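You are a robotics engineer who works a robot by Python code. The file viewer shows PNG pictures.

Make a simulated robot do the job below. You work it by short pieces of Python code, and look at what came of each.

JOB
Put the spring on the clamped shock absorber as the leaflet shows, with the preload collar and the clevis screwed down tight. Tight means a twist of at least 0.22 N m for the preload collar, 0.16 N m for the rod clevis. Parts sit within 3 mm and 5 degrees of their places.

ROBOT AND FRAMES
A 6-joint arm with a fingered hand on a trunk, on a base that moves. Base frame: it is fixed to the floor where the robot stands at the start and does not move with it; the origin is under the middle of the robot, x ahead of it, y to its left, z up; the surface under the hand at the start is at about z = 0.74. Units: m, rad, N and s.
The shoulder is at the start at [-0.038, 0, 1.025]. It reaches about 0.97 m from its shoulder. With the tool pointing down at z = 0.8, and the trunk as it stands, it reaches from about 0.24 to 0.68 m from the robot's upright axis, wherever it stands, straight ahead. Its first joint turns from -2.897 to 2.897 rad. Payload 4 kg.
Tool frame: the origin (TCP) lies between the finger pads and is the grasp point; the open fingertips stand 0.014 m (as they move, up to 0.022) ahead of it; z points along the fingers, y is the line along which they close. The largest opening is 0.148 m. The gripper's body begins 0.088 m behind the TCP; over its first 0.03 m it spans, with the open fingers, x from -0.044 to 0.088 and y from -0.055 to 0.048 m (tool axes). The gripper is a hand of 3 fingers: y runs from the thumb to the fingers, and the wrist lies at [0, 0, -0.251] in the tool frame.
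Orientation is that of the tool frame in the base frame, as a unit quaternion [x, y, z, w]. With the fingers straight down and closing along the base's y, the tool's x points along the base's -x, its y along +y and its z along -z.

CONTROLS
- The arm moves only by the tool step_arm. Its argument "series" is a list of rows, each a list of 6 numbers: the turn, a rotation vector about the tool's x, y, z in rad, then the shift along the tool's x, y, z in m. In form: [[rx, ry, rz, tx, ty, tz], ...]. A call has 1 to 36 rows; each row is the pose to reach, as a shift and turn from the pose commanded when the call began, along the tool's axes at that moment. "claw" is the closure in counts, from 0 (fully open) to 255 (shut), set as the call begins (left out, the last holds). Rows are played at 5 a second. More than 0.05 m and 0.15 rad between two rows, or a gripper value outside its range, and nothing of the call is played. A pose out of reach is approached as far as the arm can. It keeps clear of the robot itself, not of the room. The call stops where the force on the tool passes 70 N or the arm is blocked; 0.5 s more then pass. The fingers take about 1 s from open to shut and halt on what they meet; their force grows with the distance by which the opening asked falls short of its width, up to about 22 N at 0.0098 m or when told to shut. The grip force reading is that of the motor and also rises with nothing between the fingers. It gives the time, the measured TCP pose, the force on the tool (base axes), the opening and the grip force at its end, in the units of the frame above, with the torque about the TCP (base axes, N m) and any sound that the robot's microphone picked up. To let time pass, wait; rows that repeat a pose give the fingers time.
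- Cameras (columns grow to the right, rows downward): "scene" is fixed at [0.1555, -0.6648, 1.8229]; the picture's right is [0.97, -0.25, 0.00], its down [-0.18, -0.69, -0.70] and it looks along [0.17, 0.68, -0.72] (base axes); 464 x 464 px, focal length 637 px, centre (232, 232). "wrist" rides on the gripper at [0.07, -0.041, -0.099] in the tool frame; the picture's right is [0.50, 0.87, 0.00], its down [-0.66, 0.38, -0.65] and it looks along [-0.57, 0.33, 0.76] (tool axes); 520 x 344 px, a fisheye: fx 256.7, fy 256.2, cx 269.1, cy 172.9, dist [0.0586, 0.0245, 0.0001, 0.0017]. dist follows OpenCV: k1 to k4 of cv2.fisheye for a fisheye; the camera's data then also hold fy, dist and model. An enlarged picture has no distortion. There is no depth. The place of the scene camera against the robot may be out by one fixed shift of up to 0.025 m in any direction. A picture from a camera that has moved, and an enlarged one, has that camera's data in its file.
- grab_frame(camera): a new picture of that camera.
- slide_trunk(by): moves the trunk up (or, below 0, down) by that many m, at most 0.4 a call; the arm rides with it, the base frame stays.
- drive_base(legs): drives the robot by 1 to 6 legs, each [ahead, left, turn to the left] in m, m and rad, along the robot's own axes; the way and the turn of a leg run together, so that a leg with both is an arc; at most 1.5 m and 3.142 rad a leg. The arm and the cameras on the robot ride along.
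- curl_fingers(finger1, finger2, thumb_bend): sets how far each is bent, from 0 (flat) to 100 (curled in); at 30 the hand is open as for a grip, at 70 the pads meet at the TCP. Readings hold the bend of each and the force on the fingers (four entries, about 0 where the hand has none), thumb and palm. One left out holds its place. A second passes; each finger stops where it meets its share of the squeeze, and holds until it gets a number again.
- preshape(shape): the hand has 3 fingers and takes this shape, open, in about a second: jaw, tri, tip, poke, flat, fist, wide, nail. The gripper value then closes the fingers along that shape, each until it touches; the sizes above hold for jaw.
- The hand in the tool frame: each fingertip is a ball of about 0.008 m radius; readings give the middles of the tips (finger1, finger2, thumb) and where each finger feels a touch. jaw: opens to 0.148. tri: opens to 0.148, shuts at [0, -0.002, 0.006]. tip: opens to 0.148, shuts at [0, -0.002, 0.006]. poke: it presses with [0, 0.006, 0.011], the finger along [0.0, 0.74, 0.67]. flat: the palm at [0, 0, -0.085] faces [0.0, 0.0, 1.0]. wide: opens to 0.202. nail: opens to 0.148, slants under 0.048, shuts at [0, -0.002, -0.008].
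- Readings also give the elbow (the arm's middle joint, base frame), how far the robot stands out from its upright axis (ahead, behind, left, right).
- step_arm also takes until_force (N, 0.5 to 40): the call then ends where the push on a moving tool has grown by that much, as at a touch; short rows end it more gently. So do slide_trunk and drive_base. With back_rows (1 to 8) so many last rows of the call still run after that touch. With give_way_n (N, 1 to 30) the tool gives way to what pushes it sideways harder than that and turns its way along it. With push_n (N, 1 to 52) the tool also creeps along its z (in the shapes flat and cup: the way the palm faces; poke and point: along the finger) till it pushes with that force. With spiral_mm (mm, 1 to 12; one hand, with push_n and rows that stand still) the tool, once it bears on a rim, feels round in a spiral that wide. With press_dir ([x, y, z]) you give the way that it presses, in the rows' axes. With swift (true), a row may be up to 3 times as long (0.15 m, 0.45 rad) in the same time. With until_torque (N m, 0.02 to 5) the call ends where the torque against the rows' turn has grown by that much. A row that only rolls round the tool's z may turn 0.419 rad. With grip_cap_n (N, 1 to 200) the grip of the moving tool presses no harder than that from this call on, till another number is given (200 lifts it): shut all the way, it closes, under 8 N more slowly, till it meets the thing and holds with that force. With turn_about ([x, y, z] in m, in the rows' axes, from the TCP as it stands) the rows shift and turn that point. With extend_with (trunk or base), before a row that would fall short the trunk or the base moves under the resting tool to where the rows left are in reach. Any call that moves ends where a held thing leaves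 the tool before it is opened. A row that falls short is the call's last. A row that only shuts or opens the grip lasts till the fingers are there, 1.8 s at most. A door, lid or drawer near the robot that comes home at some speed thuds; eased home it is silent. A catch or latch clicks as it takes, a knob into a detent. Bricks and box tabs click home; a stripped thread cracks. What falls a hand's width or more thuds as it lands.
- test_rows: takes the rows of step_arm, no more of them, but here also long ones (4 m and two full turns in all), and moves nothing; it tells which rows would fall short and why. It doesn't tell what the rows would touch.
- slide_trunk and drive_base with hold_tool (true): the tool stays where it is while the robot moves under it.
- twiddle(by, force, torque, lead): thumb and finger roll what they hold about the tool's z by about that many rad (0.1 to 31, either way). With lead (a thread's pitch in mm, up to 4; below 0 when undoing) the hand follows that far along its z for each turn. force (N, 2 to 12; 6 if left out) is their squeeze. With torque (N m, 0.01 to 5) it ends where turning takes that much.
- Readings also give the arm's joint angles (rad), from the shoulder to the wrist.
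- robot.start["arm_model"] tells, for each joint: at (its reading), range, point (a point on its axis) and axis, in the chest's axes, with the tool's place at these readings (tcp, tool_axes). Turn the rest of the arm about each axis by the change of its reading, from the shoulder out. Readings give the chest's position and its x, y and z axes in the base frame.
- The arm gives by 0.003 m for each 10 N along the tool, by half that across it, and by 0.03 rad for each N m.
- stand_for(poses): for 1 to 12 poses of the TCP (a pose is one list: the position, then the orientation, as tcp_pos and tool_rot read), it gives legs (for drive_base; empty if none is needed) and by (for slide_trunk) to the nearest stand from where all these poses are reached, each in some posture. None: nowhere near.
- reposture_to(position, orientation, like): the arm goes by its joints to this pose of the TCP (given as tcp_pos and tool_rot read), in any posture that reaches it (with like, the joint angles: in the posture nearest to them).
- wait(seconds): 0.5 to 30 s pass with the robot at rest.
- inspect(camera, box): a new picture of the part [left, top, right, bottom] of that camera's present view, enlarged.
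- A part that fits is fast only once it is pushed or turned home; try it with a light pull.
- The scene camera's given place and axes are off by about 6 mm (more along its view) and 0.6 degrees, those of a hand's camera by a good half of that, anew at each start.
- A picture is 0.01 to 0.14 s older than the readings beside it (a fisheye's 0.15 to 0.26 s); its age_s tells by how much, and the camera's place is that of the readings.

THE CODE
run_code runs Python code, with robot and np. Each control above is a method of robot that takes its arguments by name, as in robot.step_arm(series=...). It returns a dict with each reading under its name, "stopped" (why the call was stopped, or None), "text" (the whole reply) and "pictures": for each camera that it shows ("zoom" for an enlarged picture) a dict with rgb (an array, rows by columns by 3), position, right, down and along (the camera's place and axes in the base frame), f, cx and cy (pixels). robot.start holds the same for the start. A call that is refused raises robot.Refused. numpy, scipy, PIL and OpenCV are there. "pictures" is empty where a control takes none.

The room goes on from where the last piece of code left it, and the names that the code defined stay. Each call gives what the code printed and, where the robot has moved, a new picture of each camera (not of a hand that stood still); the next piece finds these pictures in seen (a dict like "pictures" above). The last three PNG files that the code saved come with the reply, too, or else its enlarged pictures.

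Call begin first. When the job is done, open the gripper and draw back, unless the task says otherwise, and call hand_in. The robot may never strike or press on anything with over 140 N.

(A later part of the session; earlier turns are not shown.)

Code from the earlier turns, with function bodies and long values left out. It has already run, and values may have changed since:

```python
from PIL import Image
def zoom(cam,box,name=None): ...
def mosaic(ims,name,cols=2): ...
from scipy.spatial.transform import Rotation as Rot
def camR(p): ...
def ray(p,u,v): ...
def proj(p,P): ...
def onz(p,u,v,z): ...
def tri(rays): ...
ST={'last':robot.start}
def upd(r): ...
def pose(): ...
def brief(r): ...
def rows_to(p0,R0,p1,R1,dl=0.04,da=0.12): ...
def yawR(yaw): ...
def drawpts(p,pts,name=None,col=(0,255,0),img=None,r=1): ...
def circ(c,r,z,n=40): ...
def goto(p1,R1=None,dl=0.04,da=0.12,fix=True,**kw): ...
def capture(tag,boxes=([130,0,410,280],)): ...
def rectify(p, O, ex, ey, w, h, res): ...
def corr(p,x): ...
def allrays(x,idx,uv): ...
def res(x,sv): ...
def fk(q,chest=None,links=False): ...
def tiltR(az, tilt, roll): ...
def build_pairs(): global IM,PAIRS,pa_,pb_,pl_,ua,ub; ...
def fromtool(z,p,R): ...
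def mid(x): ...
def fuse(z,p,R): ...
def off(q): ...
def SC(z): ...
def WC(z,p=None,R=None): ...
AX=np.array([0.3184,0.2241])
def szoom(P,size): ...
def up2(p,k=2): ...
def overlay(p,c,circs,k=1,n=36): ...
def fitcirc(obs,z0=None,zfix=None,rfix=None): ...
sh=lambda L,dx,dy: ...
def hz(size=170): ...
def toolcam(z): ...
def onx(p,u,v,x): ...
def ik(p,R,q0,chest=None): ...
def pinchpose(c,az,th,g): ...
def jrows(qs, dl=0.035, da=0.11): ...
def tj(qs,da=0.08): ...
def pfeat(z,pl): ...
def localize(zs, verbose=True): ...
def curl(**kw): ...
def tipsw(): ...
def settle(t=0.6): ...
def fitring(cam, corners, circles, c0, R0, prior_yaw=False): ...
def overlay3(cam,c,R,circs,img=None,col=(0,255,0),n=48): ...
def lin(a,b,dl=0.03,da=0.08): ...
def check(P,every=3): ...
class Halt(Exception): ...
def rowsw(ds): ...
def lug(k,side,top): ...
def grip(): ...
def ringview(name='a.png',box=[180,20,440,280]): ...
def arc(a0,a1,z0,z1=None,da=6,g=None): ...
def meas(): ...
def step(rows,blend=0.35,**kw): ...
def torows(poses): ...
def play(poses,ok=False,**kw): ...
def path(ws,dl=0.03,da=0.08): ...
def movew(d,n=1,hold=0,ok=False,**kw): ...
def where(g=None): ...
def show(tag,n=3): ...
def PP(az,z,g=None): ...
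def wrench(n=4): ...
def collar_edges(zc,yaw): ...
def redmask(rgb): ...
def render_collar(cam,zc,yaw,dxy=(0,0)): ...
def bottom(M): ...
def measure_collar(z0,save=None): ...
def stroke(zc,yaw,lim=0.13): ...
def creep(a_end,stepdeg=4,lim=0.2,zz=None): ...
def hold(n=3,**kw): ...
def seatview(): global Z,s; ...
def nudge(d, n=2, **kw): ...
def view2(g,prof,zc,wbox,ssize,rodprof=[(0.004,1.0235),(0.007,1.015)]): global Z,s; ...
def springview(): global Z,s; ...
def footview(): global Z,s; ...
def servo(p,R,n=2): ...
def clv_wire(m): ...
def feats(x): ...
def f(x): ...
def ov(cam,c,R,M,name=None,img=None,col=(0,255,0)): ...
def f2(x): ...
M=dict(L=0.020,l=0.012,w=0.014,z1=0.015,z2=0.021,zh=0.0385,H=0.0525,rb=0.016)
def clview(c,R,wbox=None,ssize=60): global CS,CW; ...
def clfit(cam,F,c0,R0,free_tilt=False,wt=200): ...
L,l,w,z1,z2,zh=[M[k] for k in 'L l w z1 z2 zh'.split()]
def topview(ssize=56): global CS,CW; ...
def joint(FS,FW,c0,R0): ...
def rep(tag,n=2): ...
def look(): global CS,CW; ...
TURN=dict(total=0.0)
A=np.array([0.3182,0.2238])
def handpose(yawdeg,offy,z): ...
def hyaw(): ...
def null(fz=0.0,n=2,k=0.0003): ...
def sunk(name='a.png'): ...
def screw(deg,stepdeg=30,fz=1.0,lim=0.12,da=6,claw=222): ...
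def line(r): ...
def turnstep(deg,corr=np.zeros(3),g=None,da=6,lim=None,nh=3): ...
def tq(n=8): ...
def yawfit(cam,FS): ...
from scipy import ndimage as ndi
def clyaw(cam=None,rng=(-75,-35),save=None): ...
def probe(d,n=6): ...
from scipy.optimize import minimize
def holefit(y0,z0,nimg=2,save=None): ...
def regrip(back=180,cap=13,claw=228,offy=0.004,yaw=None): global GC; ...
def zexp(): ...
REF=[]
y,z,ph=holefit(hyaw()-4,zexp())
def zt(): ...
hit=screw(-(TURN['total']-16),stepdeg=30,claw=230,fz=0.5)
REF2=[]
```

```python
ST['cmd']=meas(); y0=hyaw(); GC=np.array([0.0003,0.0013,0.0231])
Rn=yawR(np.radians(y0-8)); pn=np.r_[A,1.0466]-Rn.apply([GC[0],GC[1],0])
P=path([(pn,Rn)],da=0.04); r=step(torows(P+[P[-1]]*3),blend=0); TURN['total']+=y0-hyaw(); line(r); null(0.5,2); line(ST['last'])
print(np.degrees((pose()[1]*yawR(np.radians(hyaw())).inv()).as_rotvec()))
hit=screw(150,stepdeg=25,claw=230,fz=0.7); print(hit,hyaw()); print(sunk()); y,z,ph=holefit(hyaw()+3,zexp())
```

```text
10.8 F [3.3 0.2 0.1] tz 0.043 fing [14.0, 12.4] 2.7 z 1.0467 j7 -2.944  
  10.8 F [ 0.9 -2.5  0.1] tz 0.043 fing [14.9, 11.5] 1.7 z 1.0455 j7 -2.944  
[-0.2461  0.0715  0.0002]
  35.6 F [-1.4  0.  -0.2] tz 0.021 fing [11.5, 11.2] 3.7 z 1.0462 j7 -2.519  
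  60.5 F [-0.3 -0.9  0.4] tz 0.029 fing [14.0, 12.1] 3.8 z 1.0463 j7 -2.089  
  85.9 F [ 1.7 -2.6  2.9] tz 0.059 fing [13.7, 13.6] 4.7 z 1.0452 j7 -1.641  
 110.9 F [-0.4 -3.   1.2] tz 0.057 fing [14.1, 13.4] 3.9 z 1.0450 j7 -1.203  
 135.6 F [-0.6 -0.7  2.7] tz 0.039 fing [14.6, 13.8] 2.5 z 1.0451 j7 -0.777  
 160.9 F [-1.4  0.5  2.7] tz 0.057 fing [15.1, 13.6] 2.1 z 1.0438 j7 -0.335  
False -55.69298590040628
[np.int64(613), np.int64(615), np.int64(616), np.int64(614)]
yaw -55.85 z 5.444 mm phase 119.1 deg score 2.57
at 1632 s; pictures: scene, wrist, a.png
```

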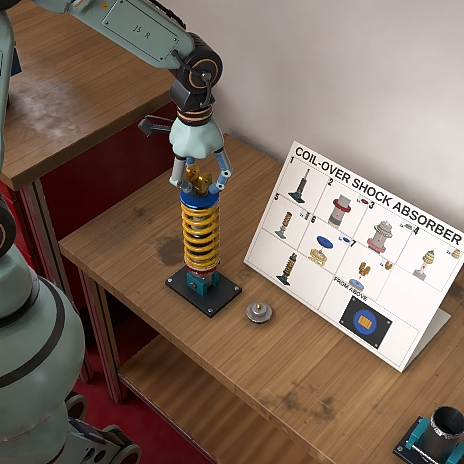

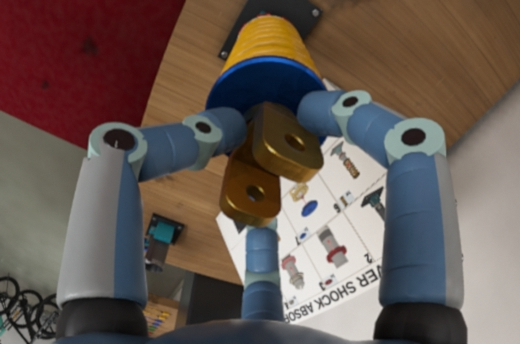

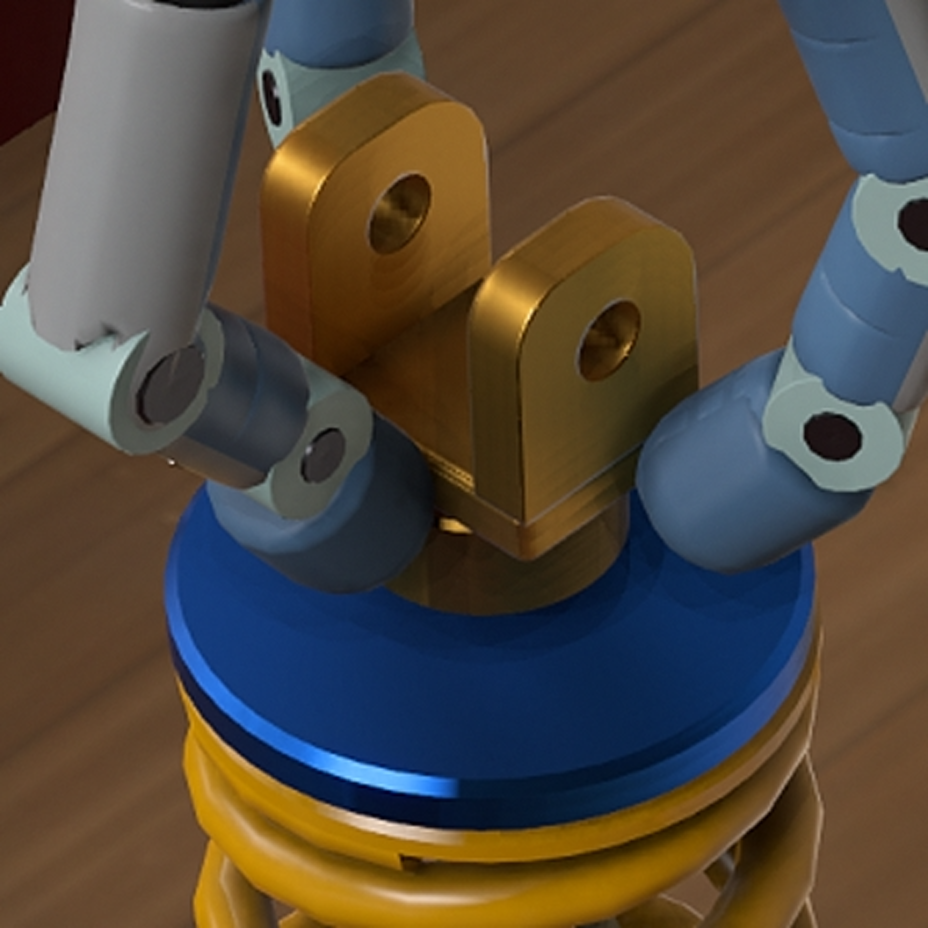

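```python
def zt(): return 1.0425-0.00125*(TURN['total']-1329)/360
regrip(-180,cap=14,claw=230); print(ST['last']['joint angles'])
assert ST['last']['joint angles'][-1]>2.5
hit=screw(-(TURN['total']-12),stepdeg=30,claw=230,fz=0.5)
REF2=[]
for i in range(3):
    settle(0.5); REF2.append(holefit(hyaw()-3,zexp())); line(turnstep(-6,da=2))
settle(0.5); REF2.append(holefit(hyaw()-3,zexp(),save='a.png'))
```

```text
grip [12.1, 11.6, 0.1, 0.0, 5.1, 0.1] GC [-0.3  1.6 23.1] yaw -235.8
[0.337, 0.145, 0.0, 2.112, 0.04, 0.801, 2.815]
 131.1 F [ 0.1 -0.1  0.2] tz -0.070 fing [13.0, 13.8] 5.2 z 1.0469 j7 2.295  
 100.9 F [-0.6  1.   0.2] tz -0.048 fing [13.3, 13.8] 5.2 z 1.0464 j7 1.766  
  71.0 F [2.5 0.  0.2] tz -0.014 fing [13.7, 13.2] 3.5 z 1.0473 j7 1.25  
  41.1 F [-0.4 -0.4  0.2] tz 0.021 fing [13.2, 14.0] 3.9 z 1.0468 j7 0.728  
  12.0 F [ 0.3 -0.6  0.3] tz -0.059 fing [13.4, 14.5] 2.7 z 1.0477 j7 0.218  
yaw -88.06 z 5.979 mm phase -54.5 deg score 2.04
   5.9 F [-0.  -0.5 -0. ] tz -0.019 fing [13.9, 14.2] 2.8 z 1.0478 j7 0.108  
yaw -81.82 z 6.025 mm phase -47.6 deg score 2.01
  -0.1 F [-0.7  0.2  0. ] tz 0.020 fing [14.4, 13.9] 2.7 z 1.0481 j7 0.003  
yaw -73.04 z 6.050 mm phase -49.2 deg score 1.90
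  -6.2 F [-0.1  0.3  0.6] tz 0.019 fing [14.3, 13.9] 1.9 z 1.0471 j7 -0.11  
yaw -68.76 z 5.699 mm phase -154.6 deg score 2.17
at 1662 s; pictures: scene, wrist, a.png
```

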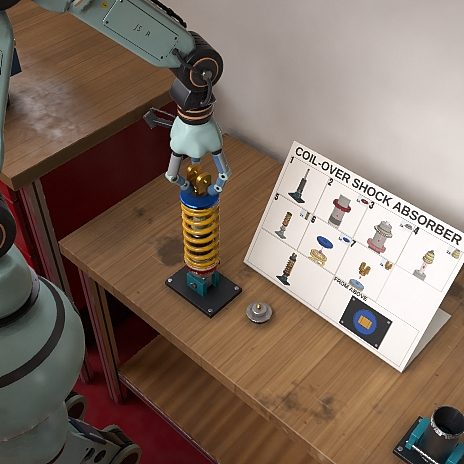

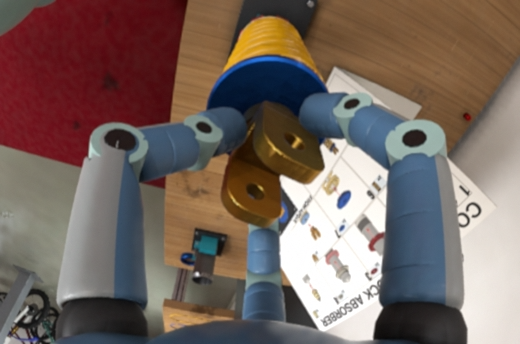

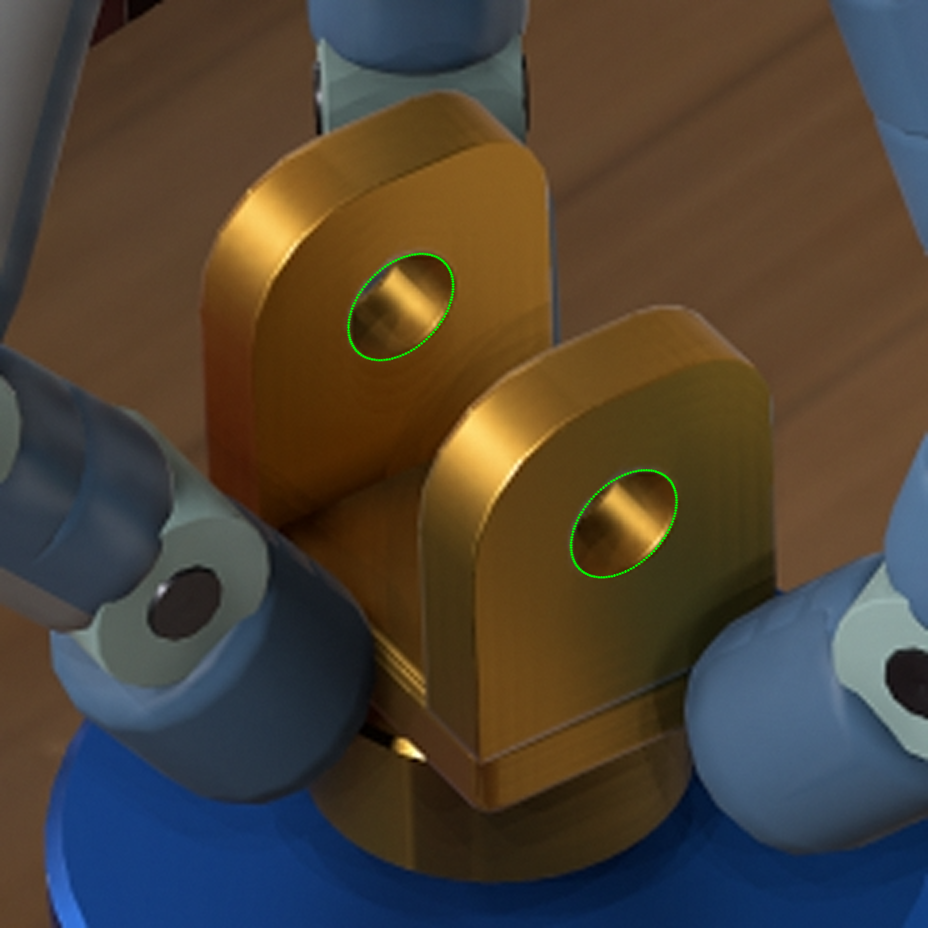

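```python
for i in range(3):
    line(turnstep(6,da=2)); settle(0.5); holefit(hyaw()+1,zexp()-0.0002)
rep('now',2)
```

```text
-0.1 F [0.1 0.  0.9] tz -0.010 fing [14.6, 14.6] 2.0 z 1.0474 j7 0.0  
yaw -75.31 z 6.366 mm phase 44.0 deg score 2.10
   5.9 F [-0.1 -0.  -0. ] tz -0.040 fing [14.6, 14.4] 1.9 z 1.0475 j7 0.105  
yaw -81.38 z 6.249 mm phase 16.5 deg score 2.02
  11.7 F [ 0.2 -0.5 -0.1] tz 0.031 fing [14.3, 14.3] 1.8 z 1.0475 j7 0.209  
yaw -86.97 z 6.071 mm phase -29.2 deg score 1.96
now F [ 0.2 -0.3  0. ] T [ 0.02 -0.02  0.01] tz 0.011 fing [14.5, 14.6] 1.8 bot [-0.4 -0.5  8.4] j7 0.209
at 1668 s; pictures: scene, wrist, 1622_zoom.png, 1623_zoom.png, 1624_zoom.png
```

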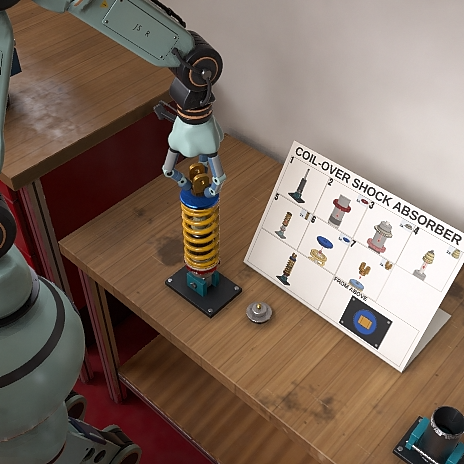

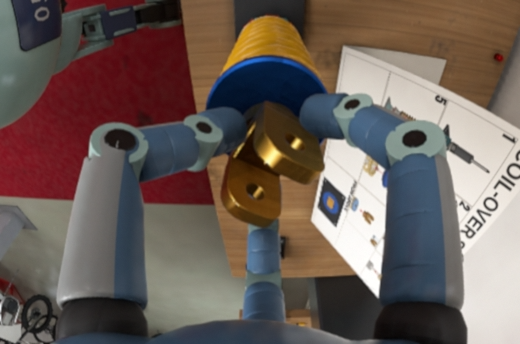

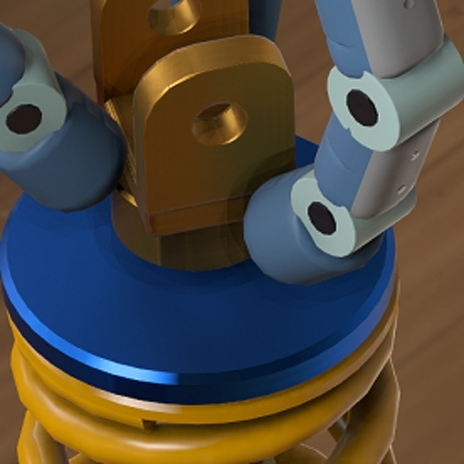

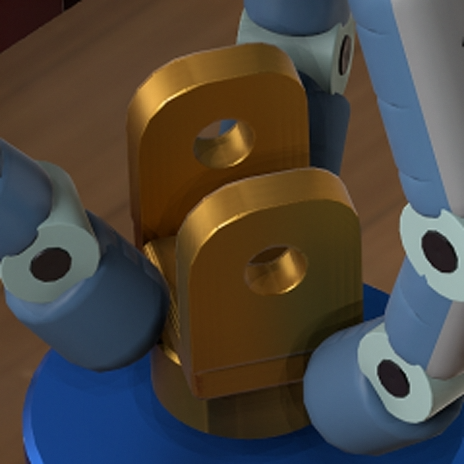

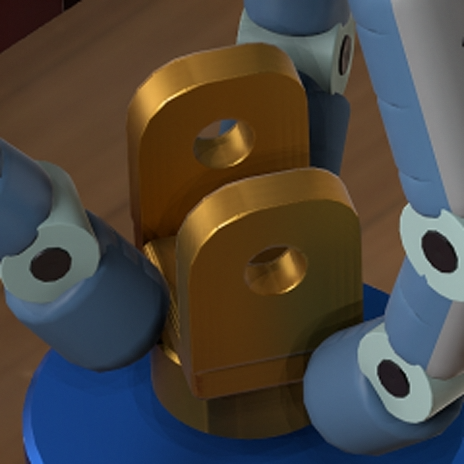

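```python
nudge([0,0,0.0015],2); F,T,tz=rep('up',2)
if F[2]>-2.2:
    nudge([0,0,0.002],2); rep('up',2)
    line(turnstep(-(-66.5-hyaw()),da=3)); settle(0.5); print(hyaw())
    p,Rt=pose(); print(p+Rt.apply(GC))
    CW=up2(WC(zoom('wrist',[165,30,365,230]))); CS=up2(szoom([*AX,1.03],56))
    c=np.r_[AX+[0.0002,0],p[2]-0.0231];R=Rot.from_euler('z',np.radians(hyaw()+0.5))
    a=ov(CW,c,R,M);b=ov(CS,c,R,M)
    for cam,im,n in ((CW,a,'a.png'),(CS,b,'b.png')):
        overlay3(cam,np.r_[AX,0],Rot.identity(),[(0.035,1.016),(0.037,1.014)],img=im,col=(255,255,0),n=72);Image.fromarray(im).save(n)
    holefit(hyaw(),c[2])
```

```text
up F [ 0.1  0.1 -0.1] T [-0.   -0.02 -0.  ] tz -0.005 fing [14.5, 14.5] 1.8 bot [-0.7 -0.4  8.9] j7 0.208 
up F [ 0.1  0.  -0.9] T [ 0.    0.02 -0.  ] tz -0.005 fing [14.7, 14.7] 1.7 bot [-0.9 -0.6 11.2] j7 0.209 
  -7.9 F [-0.3 -0.1 -0.7] tz 0.030 fing [14.7, 14.7] 1.4 z 1.0500 j7 -0.136  
-66.90327116629639
[0.3188 0.2235 1.0268]
yaw -67.29 z 8.303 mm phase -126.0 deg score 2.22
at 1674 s; pictures: scene, wrist, a.png, b.png
```

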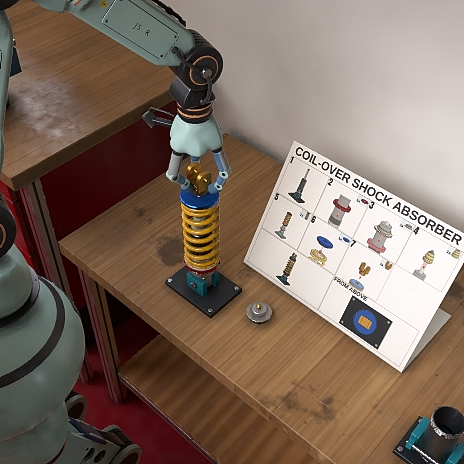

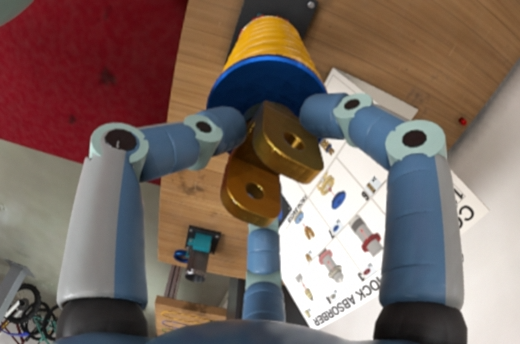

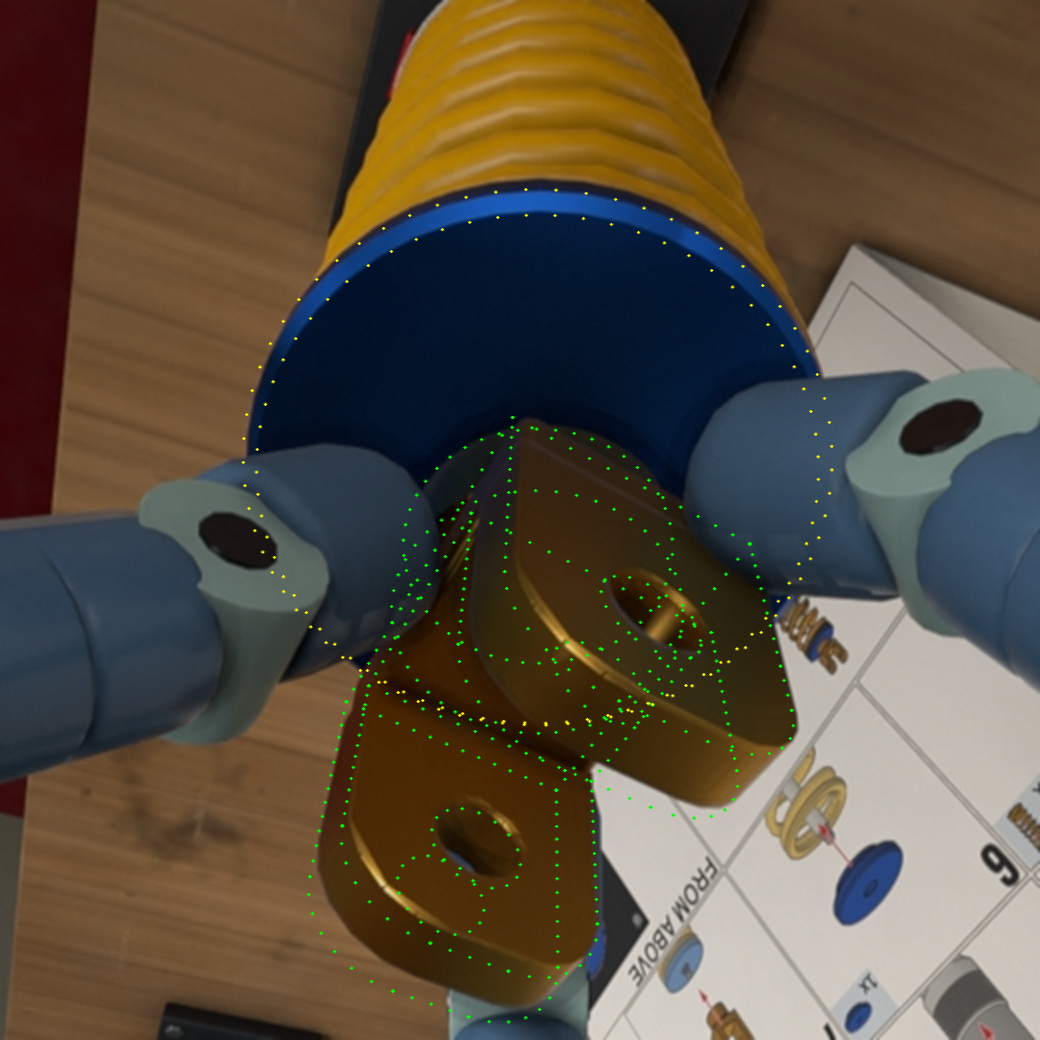

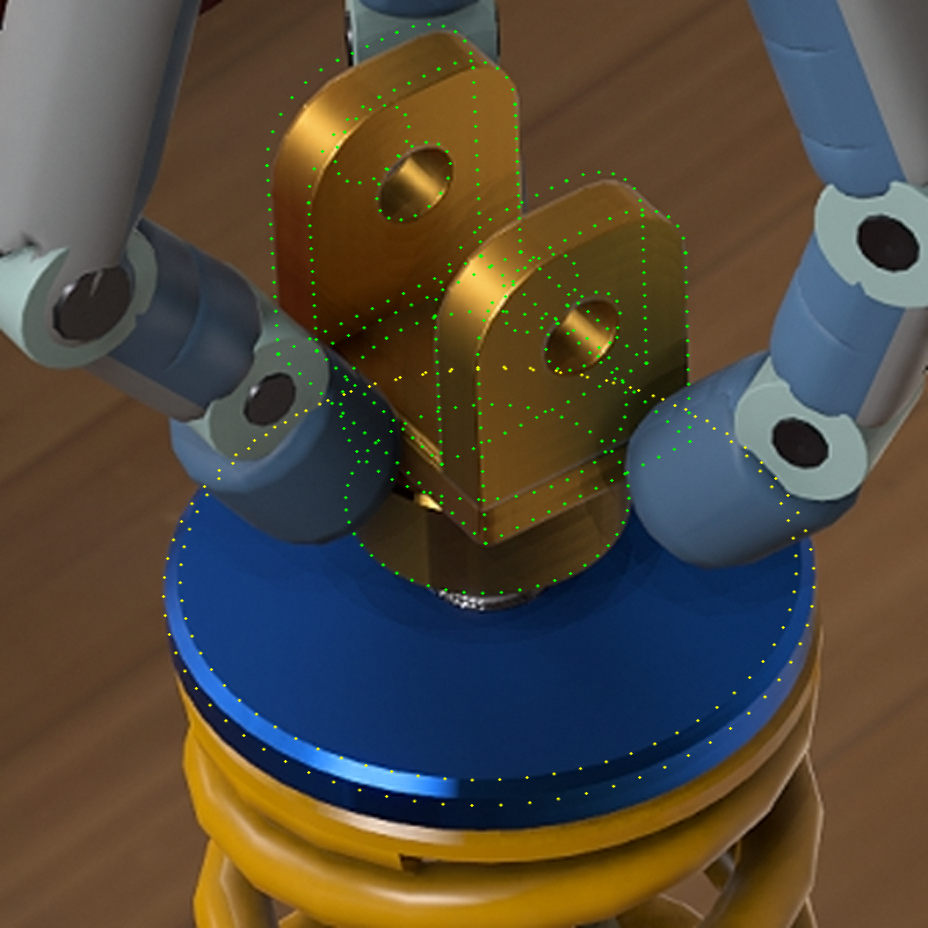

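```python
nudge([-0.0002,-0.0006,-0.001],2); rep('start',1)
for i in range(10):
    nudge([0,0,-0.0005],1); F,T,tz=rep('%d'%i,1)
    if F[2]>1.2: break
holefit(hyaw(),1.024)
for i in range(3):
    line(turnstep(7,da=2)); settle(0.5); holefit(hyaw()+1,1.024)
```

```text
start F [-0.7 -0.3 -0.7] T [-0.01  0.01  0.02] tz 0.019 fing [14.0, 14.4] 1.3 bot [-0.1 -0.6 10.9] j7 -0.134 
0 F [-0.4 -0.3 -0.8] T [0.01 0.   0.03] tz 0.030 fing [14.0, 14.4] 1.5 bot [-0.3 -0.3  9.8] j7 -0.136 
1 F [ 0.3 -0.1 -0.6] T [ 0.01 -0.01  0.  ] tz 0.001 fing [14.0, 14.2] 1.4 bot [-0.3 -0.2  9.7] j7 -0.136 
2 F [ 0.3 -0.5 -0.6] T [ 0.01  0.03 -0.04] tz -0.038 fing [14.1, 14.3] 1.4 bot [-1.2 -0.6  8.8] j7 -0.134 
3 F [ 0.6  0.1 -0.5] T [-0.05 -0.01 -0.01] tz -0.009 fing [14.1, 14.3] 1.6 bot [-1.2 -0.7  8.8] j7 -0.134 
4 F [-0.5  0.2  2.8] T [ 0.03 -0.02 -0.02] tz -0.021 fing [15.1, 14.9] 1.9 bot [-0.4  0.1  8.2] j7 -0.136 
yaw -66.71 z 6.256 mm phase 3.9 deg score 2.10
  -1.1 F [ 0.2 -0.1  0.6] tz 0.000 fing [14.8, 14.7] 1.8 z 1.0476 j7 -0.017  
yaw -73.44 z 6.063 mm phase -45.2 deg score 1.94
   5.9 F [-0.2  0.1 -0. ] tz -0.021 fing [14.1, 13.8] 1.9 z 1.0478 j7 0.098  
yaw -80.64 z 5.518 mm phase 165.2 deg score 1.89
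  12.9 F [-0.4  0.6  0.3] tz -0.012 fing [14.6, 14.0] 1.6 z 1.0475 j7 0.222  
yaw -87.66 z 6.010 mm phase -46.0 deg score 2.03
at 1688 s; pictures: scene, wrist, 1669_zoom.png, 1670_zoom.png, 1671_zoom.png
```

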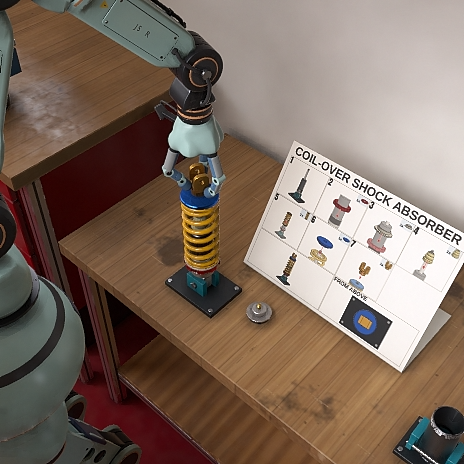

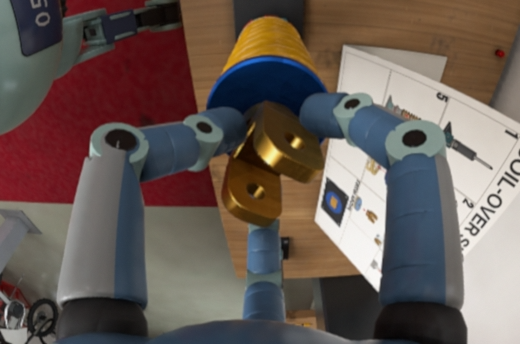

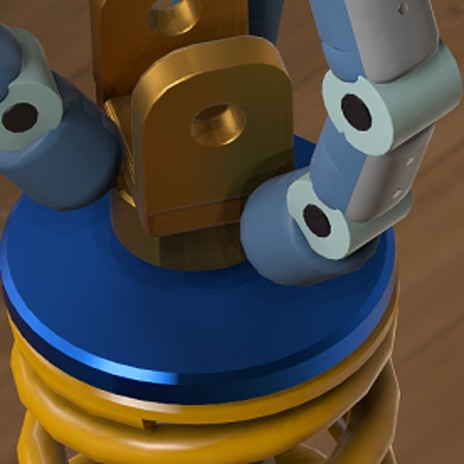

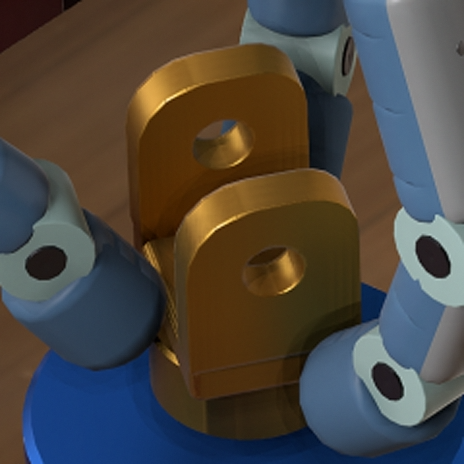

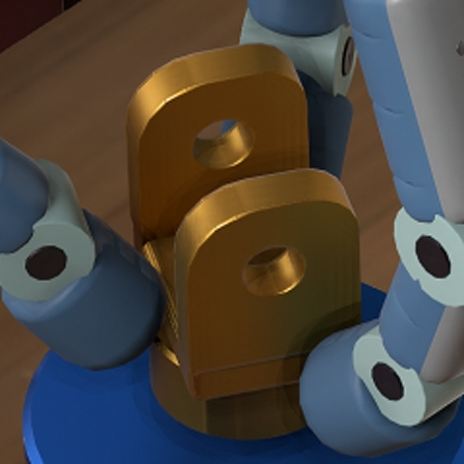

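```python
ims=[]
for d in ([0,0.0008,0],[0,-0.0016,0],[0,0.0008,0]):
    nudge(d,2); rep(str(d),2); holefit(hyaw()+1,1.024,save='a.png')
```

```text
[0, 0.0008, 0] F [-0.4 -1.9  2.4] T [-0.04 -0.02 -0.02] tz -0.015 fing [13.9, 15.5] 1.6 bot [-1.7  0.   8.4] j7 0.227 
yaw -87.65 z 6.011 mm phase -45.8 deg score 2.05
[0, -0.0016, 0] F [-1.8  2.8 -0. ] T [-0.02 -0.    0.04] tz 0.026 fing [15.9, 13.4] 1.8 bot [-1.6 -0.6  8.5] j7 0.22 
yaw -87.92 z 5.991 mm phase -51.2 deg score 2.03
[0, 0.0008, 0] F [-0.1  2.7  0.1] T [-0.02 -0.    0.04] tz 0.036 fing [15.8, 13.3] 1.1 bot [-2.1 -0.5  8.3] j7 0.22 
yaw -87.93 z 5.994 mm phase -50.5 deg score 2.04
at 1694 s; pictures: scene, wrist, a.png
```

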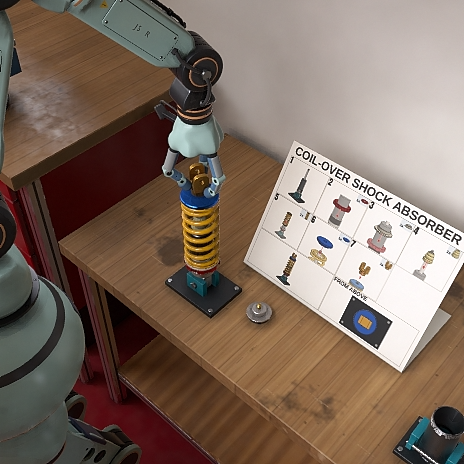

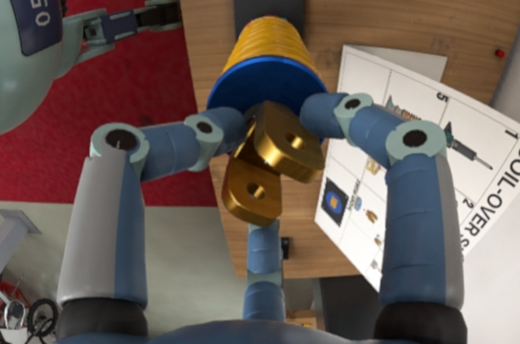

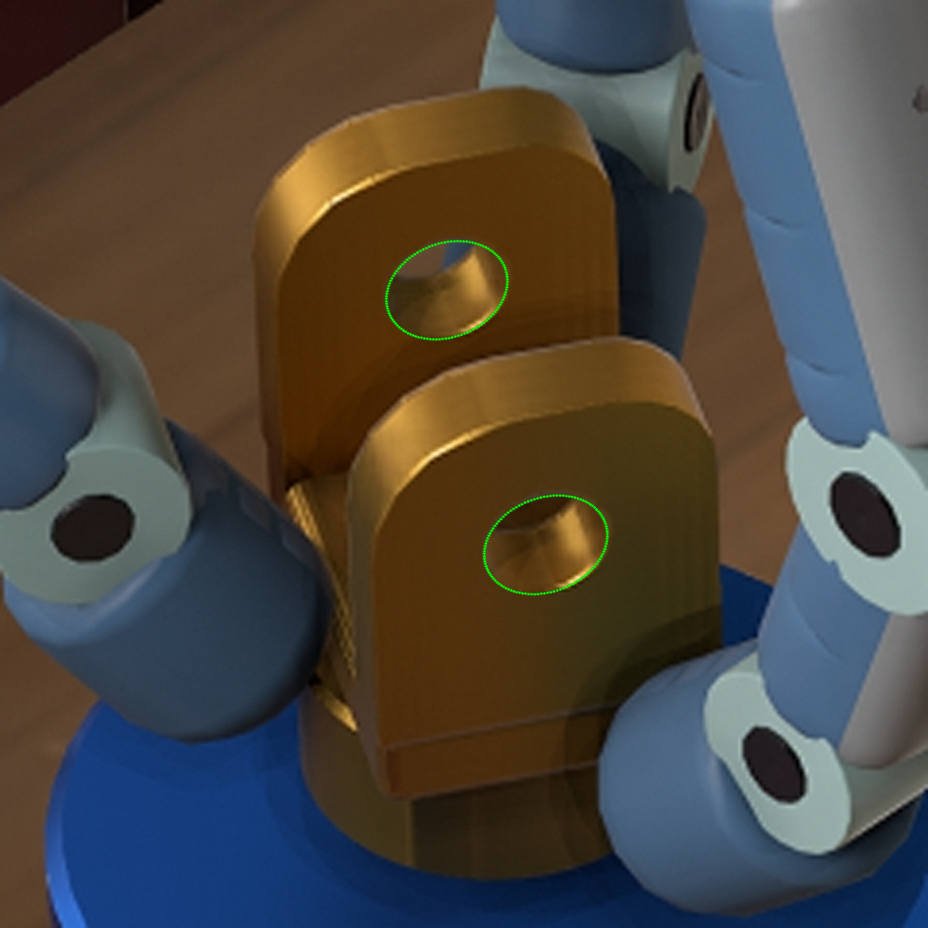

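```python
def hf3(y0,z0=1.0238,save=None):
    cam=up2(szoom([*AX,1.052],40));g=cam['rgb'].astype(float)
    gx=np.stack([ndi.gaussian_filter(g[:,:,k],2.0,order=(0,1)) for k in range(3)],-1); gy=np.stack([ndi.gaussian_filter(g[:,:,k],2.0,order=(1,0)) for k in range(3)],-1)
    G_=np.sqrt((gx**2+gy**2).sum(-1));a=np.linspace(0,2*np.pi,120,endpoint=False)
    X=np.r_[[[L,0.00495*np.cos(t),zh+0.00495*np.sin(t)] for t in a],[[-l,0.00495*np.cos(t),zh+0.00495*np.sin(t)] for t in a]]
    def pts(x): return np.r_[AX+(0.00025+x[2]*1e-4)*np.array([0.97,-0.245]),z0+x[1]*1e-4]+Rot.from_euler('z',np.radians(y0+x[0]*0.3)).apply(X)
    def cost(x): return -np.log(2+ndi.map_coordinates(G_,proj(cam,pts(x))[:,::-1].T,order=1)).mean()
    best=min(([i,j,k] for i in range(-18,19,3) for j in range(-9,10,3) for k in range(-9,10,3)),key=cost)
    s=minimize(cost,best,method='Nelder-Mead',options=dict(xatol=0.005,fatol=1e-7,initial_simplex=np.array(best)+np.r_[np.zeros((1,3)),np.eye(3)]))
    y,z=y0+s.x[0]*0.3,z0+s.x[1]*1e-4
    if save: drawpts(cam,pts(s.x),save,r=0.7)
    ph=((z-1.01775)/0.00125*360-(y+64.6)+180)%360-180
    print('   yaw %.2f z %.3f lat %.3f mm phase %.1f score %.2f'%(y,(z-1.01775)*1000,s.x[2]*0.1,ph,-s.fun)); return y,z,ph,s.x[2]*0.1
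null(0.5,2); hf3(hyaw())
for i in range(8):
    F=np.array(ST['last'].get('mean force',[0,0,0.5]))
    line(turnstep(-3,np.clip((F-[0,0,0.8])*0.0002,-0.0005,0.0005),da=1)); settle(0.5); hf3(hyaw(),save='a.png')
```

```text
yaw -88.14 z 6.007 lat 0.009 mm phase -46.4 score 2.04
   9.9 F [-0.1 -1.3  1.5] tz -0.055 fing [13.3, 15.3] 2.1 z 1.0477 j7 0.178  
   yaw -87.19 z 6.010 lat -0.005 mm phase -46.4 score 2.06
   6.9 F [ 0.  -0.4 -0.5] tz -0.049 fing [13.4, 13.8] 1.9 z 1.0476 j7 0.126  
   yaw -83.09 z 6.049 lat -0.019 mm phase -39.5 score 2.04
   4.1 F [ 1.5 -2.5  0.2] tz -0.141 fing [12.7, 16.0] 1.6 z 1.0474 j7 0.082  
   yaw -83.05 z 6.042 lat -0.032 mm phase -41.3 score 2.04
   1.3 F [ 1.7 -1.8 -1.9] tz -0.255 fing [12.1, 15.1] 2.6 z 1.0480 j7 0.031  
   yaw -82.51 z 6.149 lat 0.073 mm phase -11.2 score 1.99
  -1.5 F [-0.7 -1.   1.2] tz -0.389 fing [12.4, 15.7] 4.5 z 1.0478 j7 -0.03  
   yaw -83.04 z 6.051 lat -0.025 mm phase -39.0 score 2.01
  -4.6 F [-1.2 -2.6  2.8] tz -0.448 fing [12.0, 17.1] 5.0 z 1.0474 j7 -0.075  
   yaw -74.00 z 6.464 lat 1.044 mm phase 71.1 score 1.58
  -7.5 F [-0.9 -2.6  2.2] tz -0.508 fing [12.3, 17.5] 5.2 z 1.0462 j7 -0.124  
   yaw -73.33 z 6.505 lat 1.146 mm phase 82.3 score 1.60
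 -10.7 F [-0.9 -1.1  0.4] tz -0.530 fing [12.8, 16.8] 5.0 z 1.0469 j7 -0.183  
   yaw -74.40 z 6.848 lat 1.490 mm phase -177.8 score 1.60
at 1713 s; pictures: scene, wrist, a.png
```

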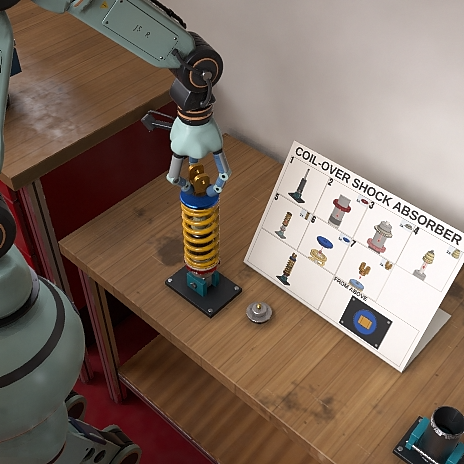

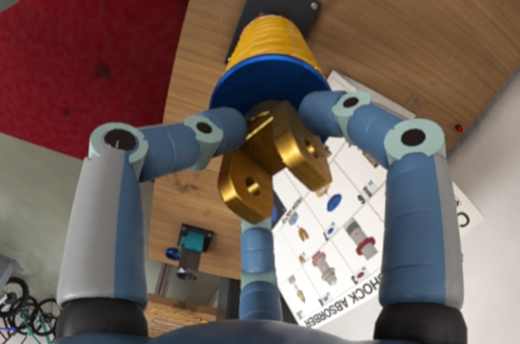

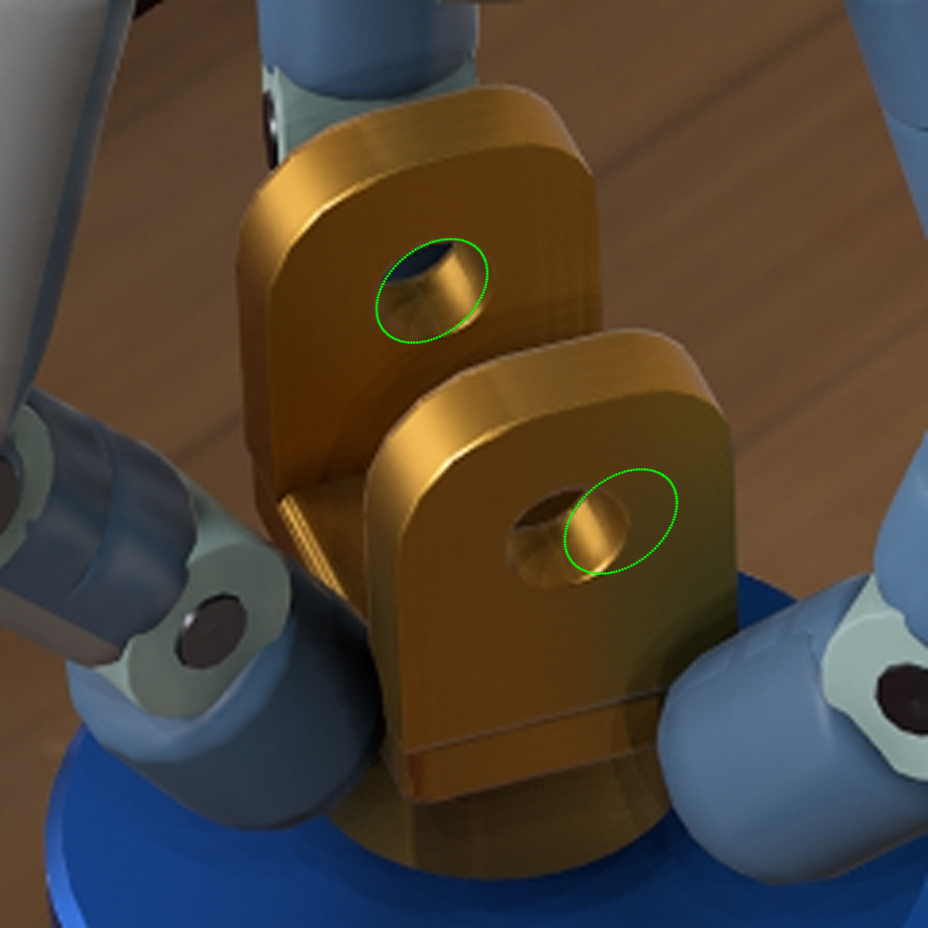

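```python
print(ST['last']['text'][-400:])
for i in range(6):
    F=np.array(ST['last'].get('mean force',[0,0,0.5]))
    F,tz=line(turnstep(3,np.clip((F-[0,0,1.0])*0.0002,-0.0005,0.0005),da=1))
    if tz>-0.05: break
settle(0.5); hf3(-83)
hit=screw(60,stepdeg=15,claw=230,fz=1.0); print(hit,hyaw()); grip(); look()
```

```text
099, 0.0048], [-0.0015, -0.0123, 0.0029]]
joint angles: [0.344, 0.136, 0.0, 2.126, 0.04, 0.796, -0.182]
elbow: [0.0519, 0.1522, 1.5129]
trunk travel left (down, up): [-0.304, 0.013]
robot x, y, heading: [-0.0509, 0.1099, 0.636]
stands out: [0.415, 0.26, 0.333, 0.26]
chest position: [-0.0828, 0.087, 1.1601]
chest axes: [[0.8023, 0.5897, -0.0922], [-0.5922, 0.8058, 0.0001], [0.0744, 0.0545, 0.9957]]
  -7.5 F [ 1.6 -1.1  0.1] tz -0.383 fing [13.1, 15.5] 3.8 z 1.0470 j7 -0.129  
  -5.0 F [-0.6 -0.2  0. ] tz -0.302 fing [13.7, 14.2] 4.0 z 1.0471 j7 -0.086  
  -1.9 F [-2.9 -0.9 -2.2] tz -0.158 fing [13.7, 13.6] 2.4 z 1.0469 j7 -0.031  
   0.6 F [-2.6  1.1 -0.4] tz -0.022 fing [15.0, 12.8] 0.9 z 1.0465 j7 0.016  
   yaw -83.08 z 6.034 lat -0.012 mm phase -43.8 score 2.03
  15.8 F [-0.2  0.9  2.4] tz 0.008 fing [12.4, 10.9] 4.5 z 1.0465 j7 0.274  
  30.9 F [-1.2  3.4 -0.1] tz 0.049 fing [14.1, 10.9] 4.6 z 1.0463 j7 0.541  
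  45.7 F [0.1 1.5 2.3] tz 0.046 fing [14.1, 12.5] 3.5 z 1.0461 j7 0.798  
  60.7 F [-0.4  3.2  0.2] tz 0.073 fing [14.4, 12.0] 3.4 z 1.0461 j7 1.063  
False -135.69515514984096
1725.0 [0.3156, 0.2254, 1.046] F [14.4, 12.0] [3.4, 0.1] [[0.0256, 0.0099, 0.0051], [-0.0243, 0.0114, 0.0045], [-0.0004, -0.0174, 0.0018]] [[0.021, 0.0086, 0.0054], [-0.0186, 0.0123, 0.0047], [-0.0015, -0.011, 0.0021]] [-0.43, 3.18, 0.18]
[0.3164 0.2241 1.0229] [  -0.3443   -0.1569 -134.8971]
at 1725 s; pictures: scene, wrist, a.png, b.png, c.png
```

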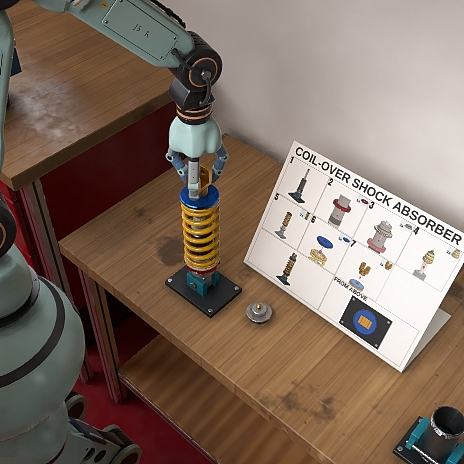

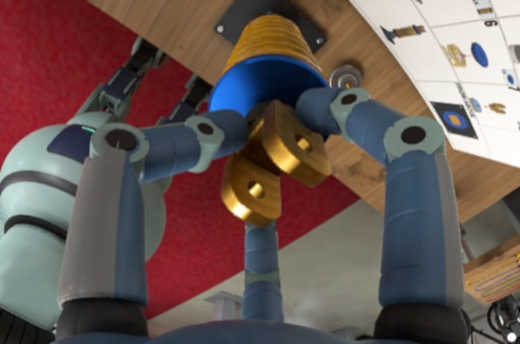

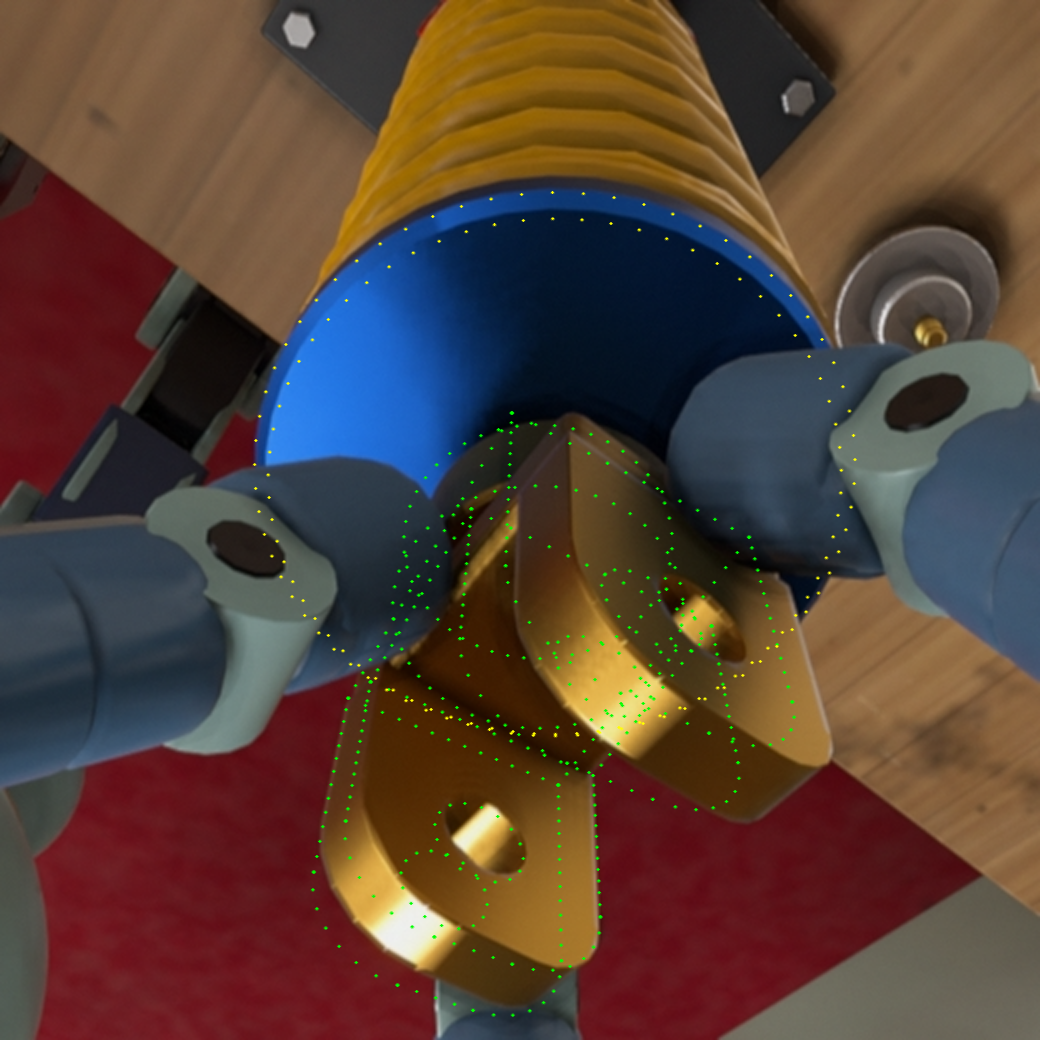

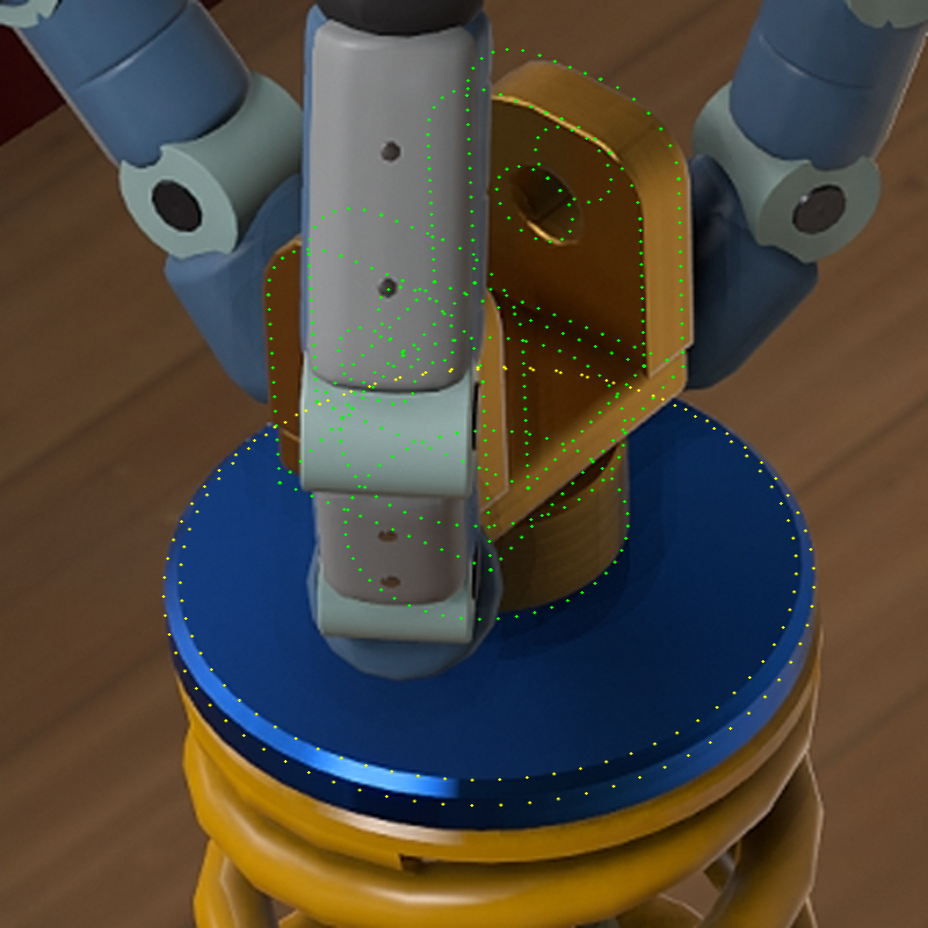

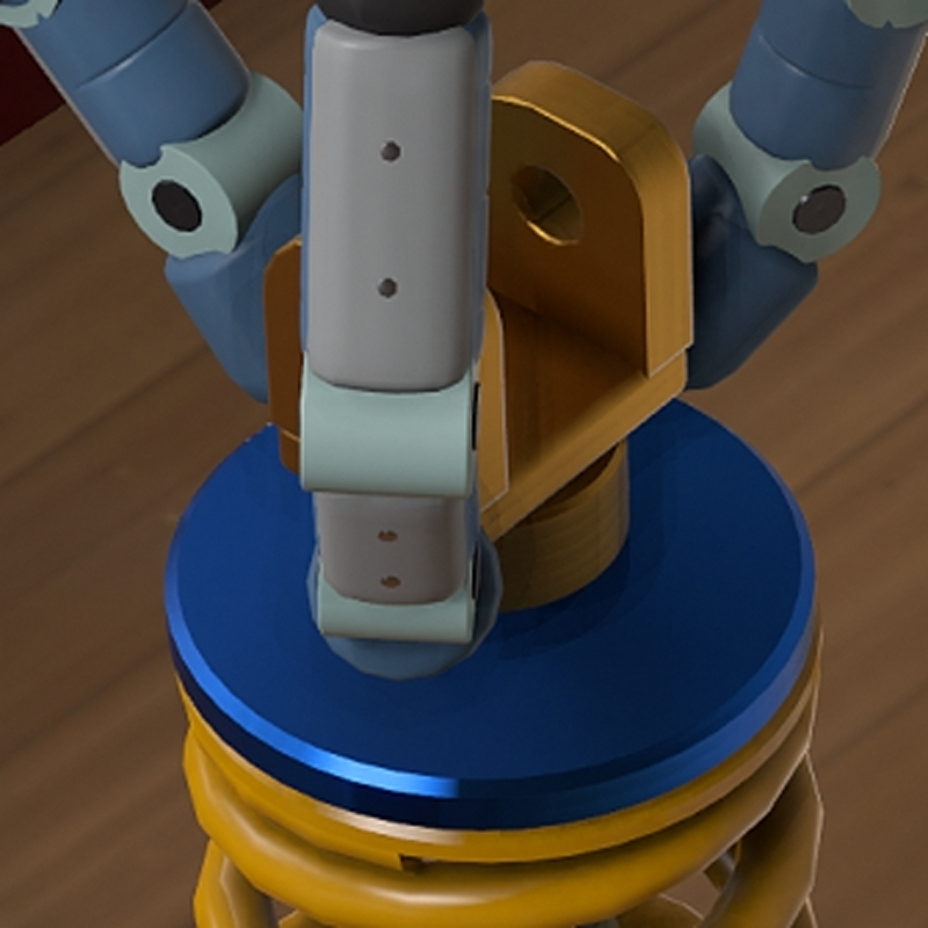

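```python
KNOWN=set(ST['last'].keys())
def upd(r):
    if 'tcp_pos' in r: ST['last']=r
    ex={k:v for k,v in r.items() if k not in KNOWN}
    if ex: print('EXTRA',ex)
    return r
hit=screw(88,stepdeg=22,claw=230,fz=1.0); print(hit,hyaw())
null(0,2); hold(4,claw=125,ok=True); settle(0.5)
yy,sc=clyaw(rng=(-62,-40)) if False else (None,None)
y,z,ph=holefit(-51,1.0232,save='a.png')
```

```text
82.4 F [-0.1 -0.   1.9] tz -0.030 fing [14.5, 13.7] 2.4 z 1.0461 j7 1.449  
 104.5 F [0.9 2.8 0.2] tz 0.043 fing [14.7, 13.8] 2.2 z 1.0464 j7 1.831  
 126.6 F [3.1 2.2 2.1] tz 0.039 fing [15.3, 13.5] 2.3 z 1.0460 j7 2.215  
 148.5 F [2.9 1.7 0. ] tz 0.062 fing [14.5, 14.0] 2.0 z 1.0459 j7 2.604  
False -223.53892036033304
yaw -49.34 z 5.511 mm phase 132.0 deg score 2.92
at 1736 s; pictures: scene, wrist, a.png
```

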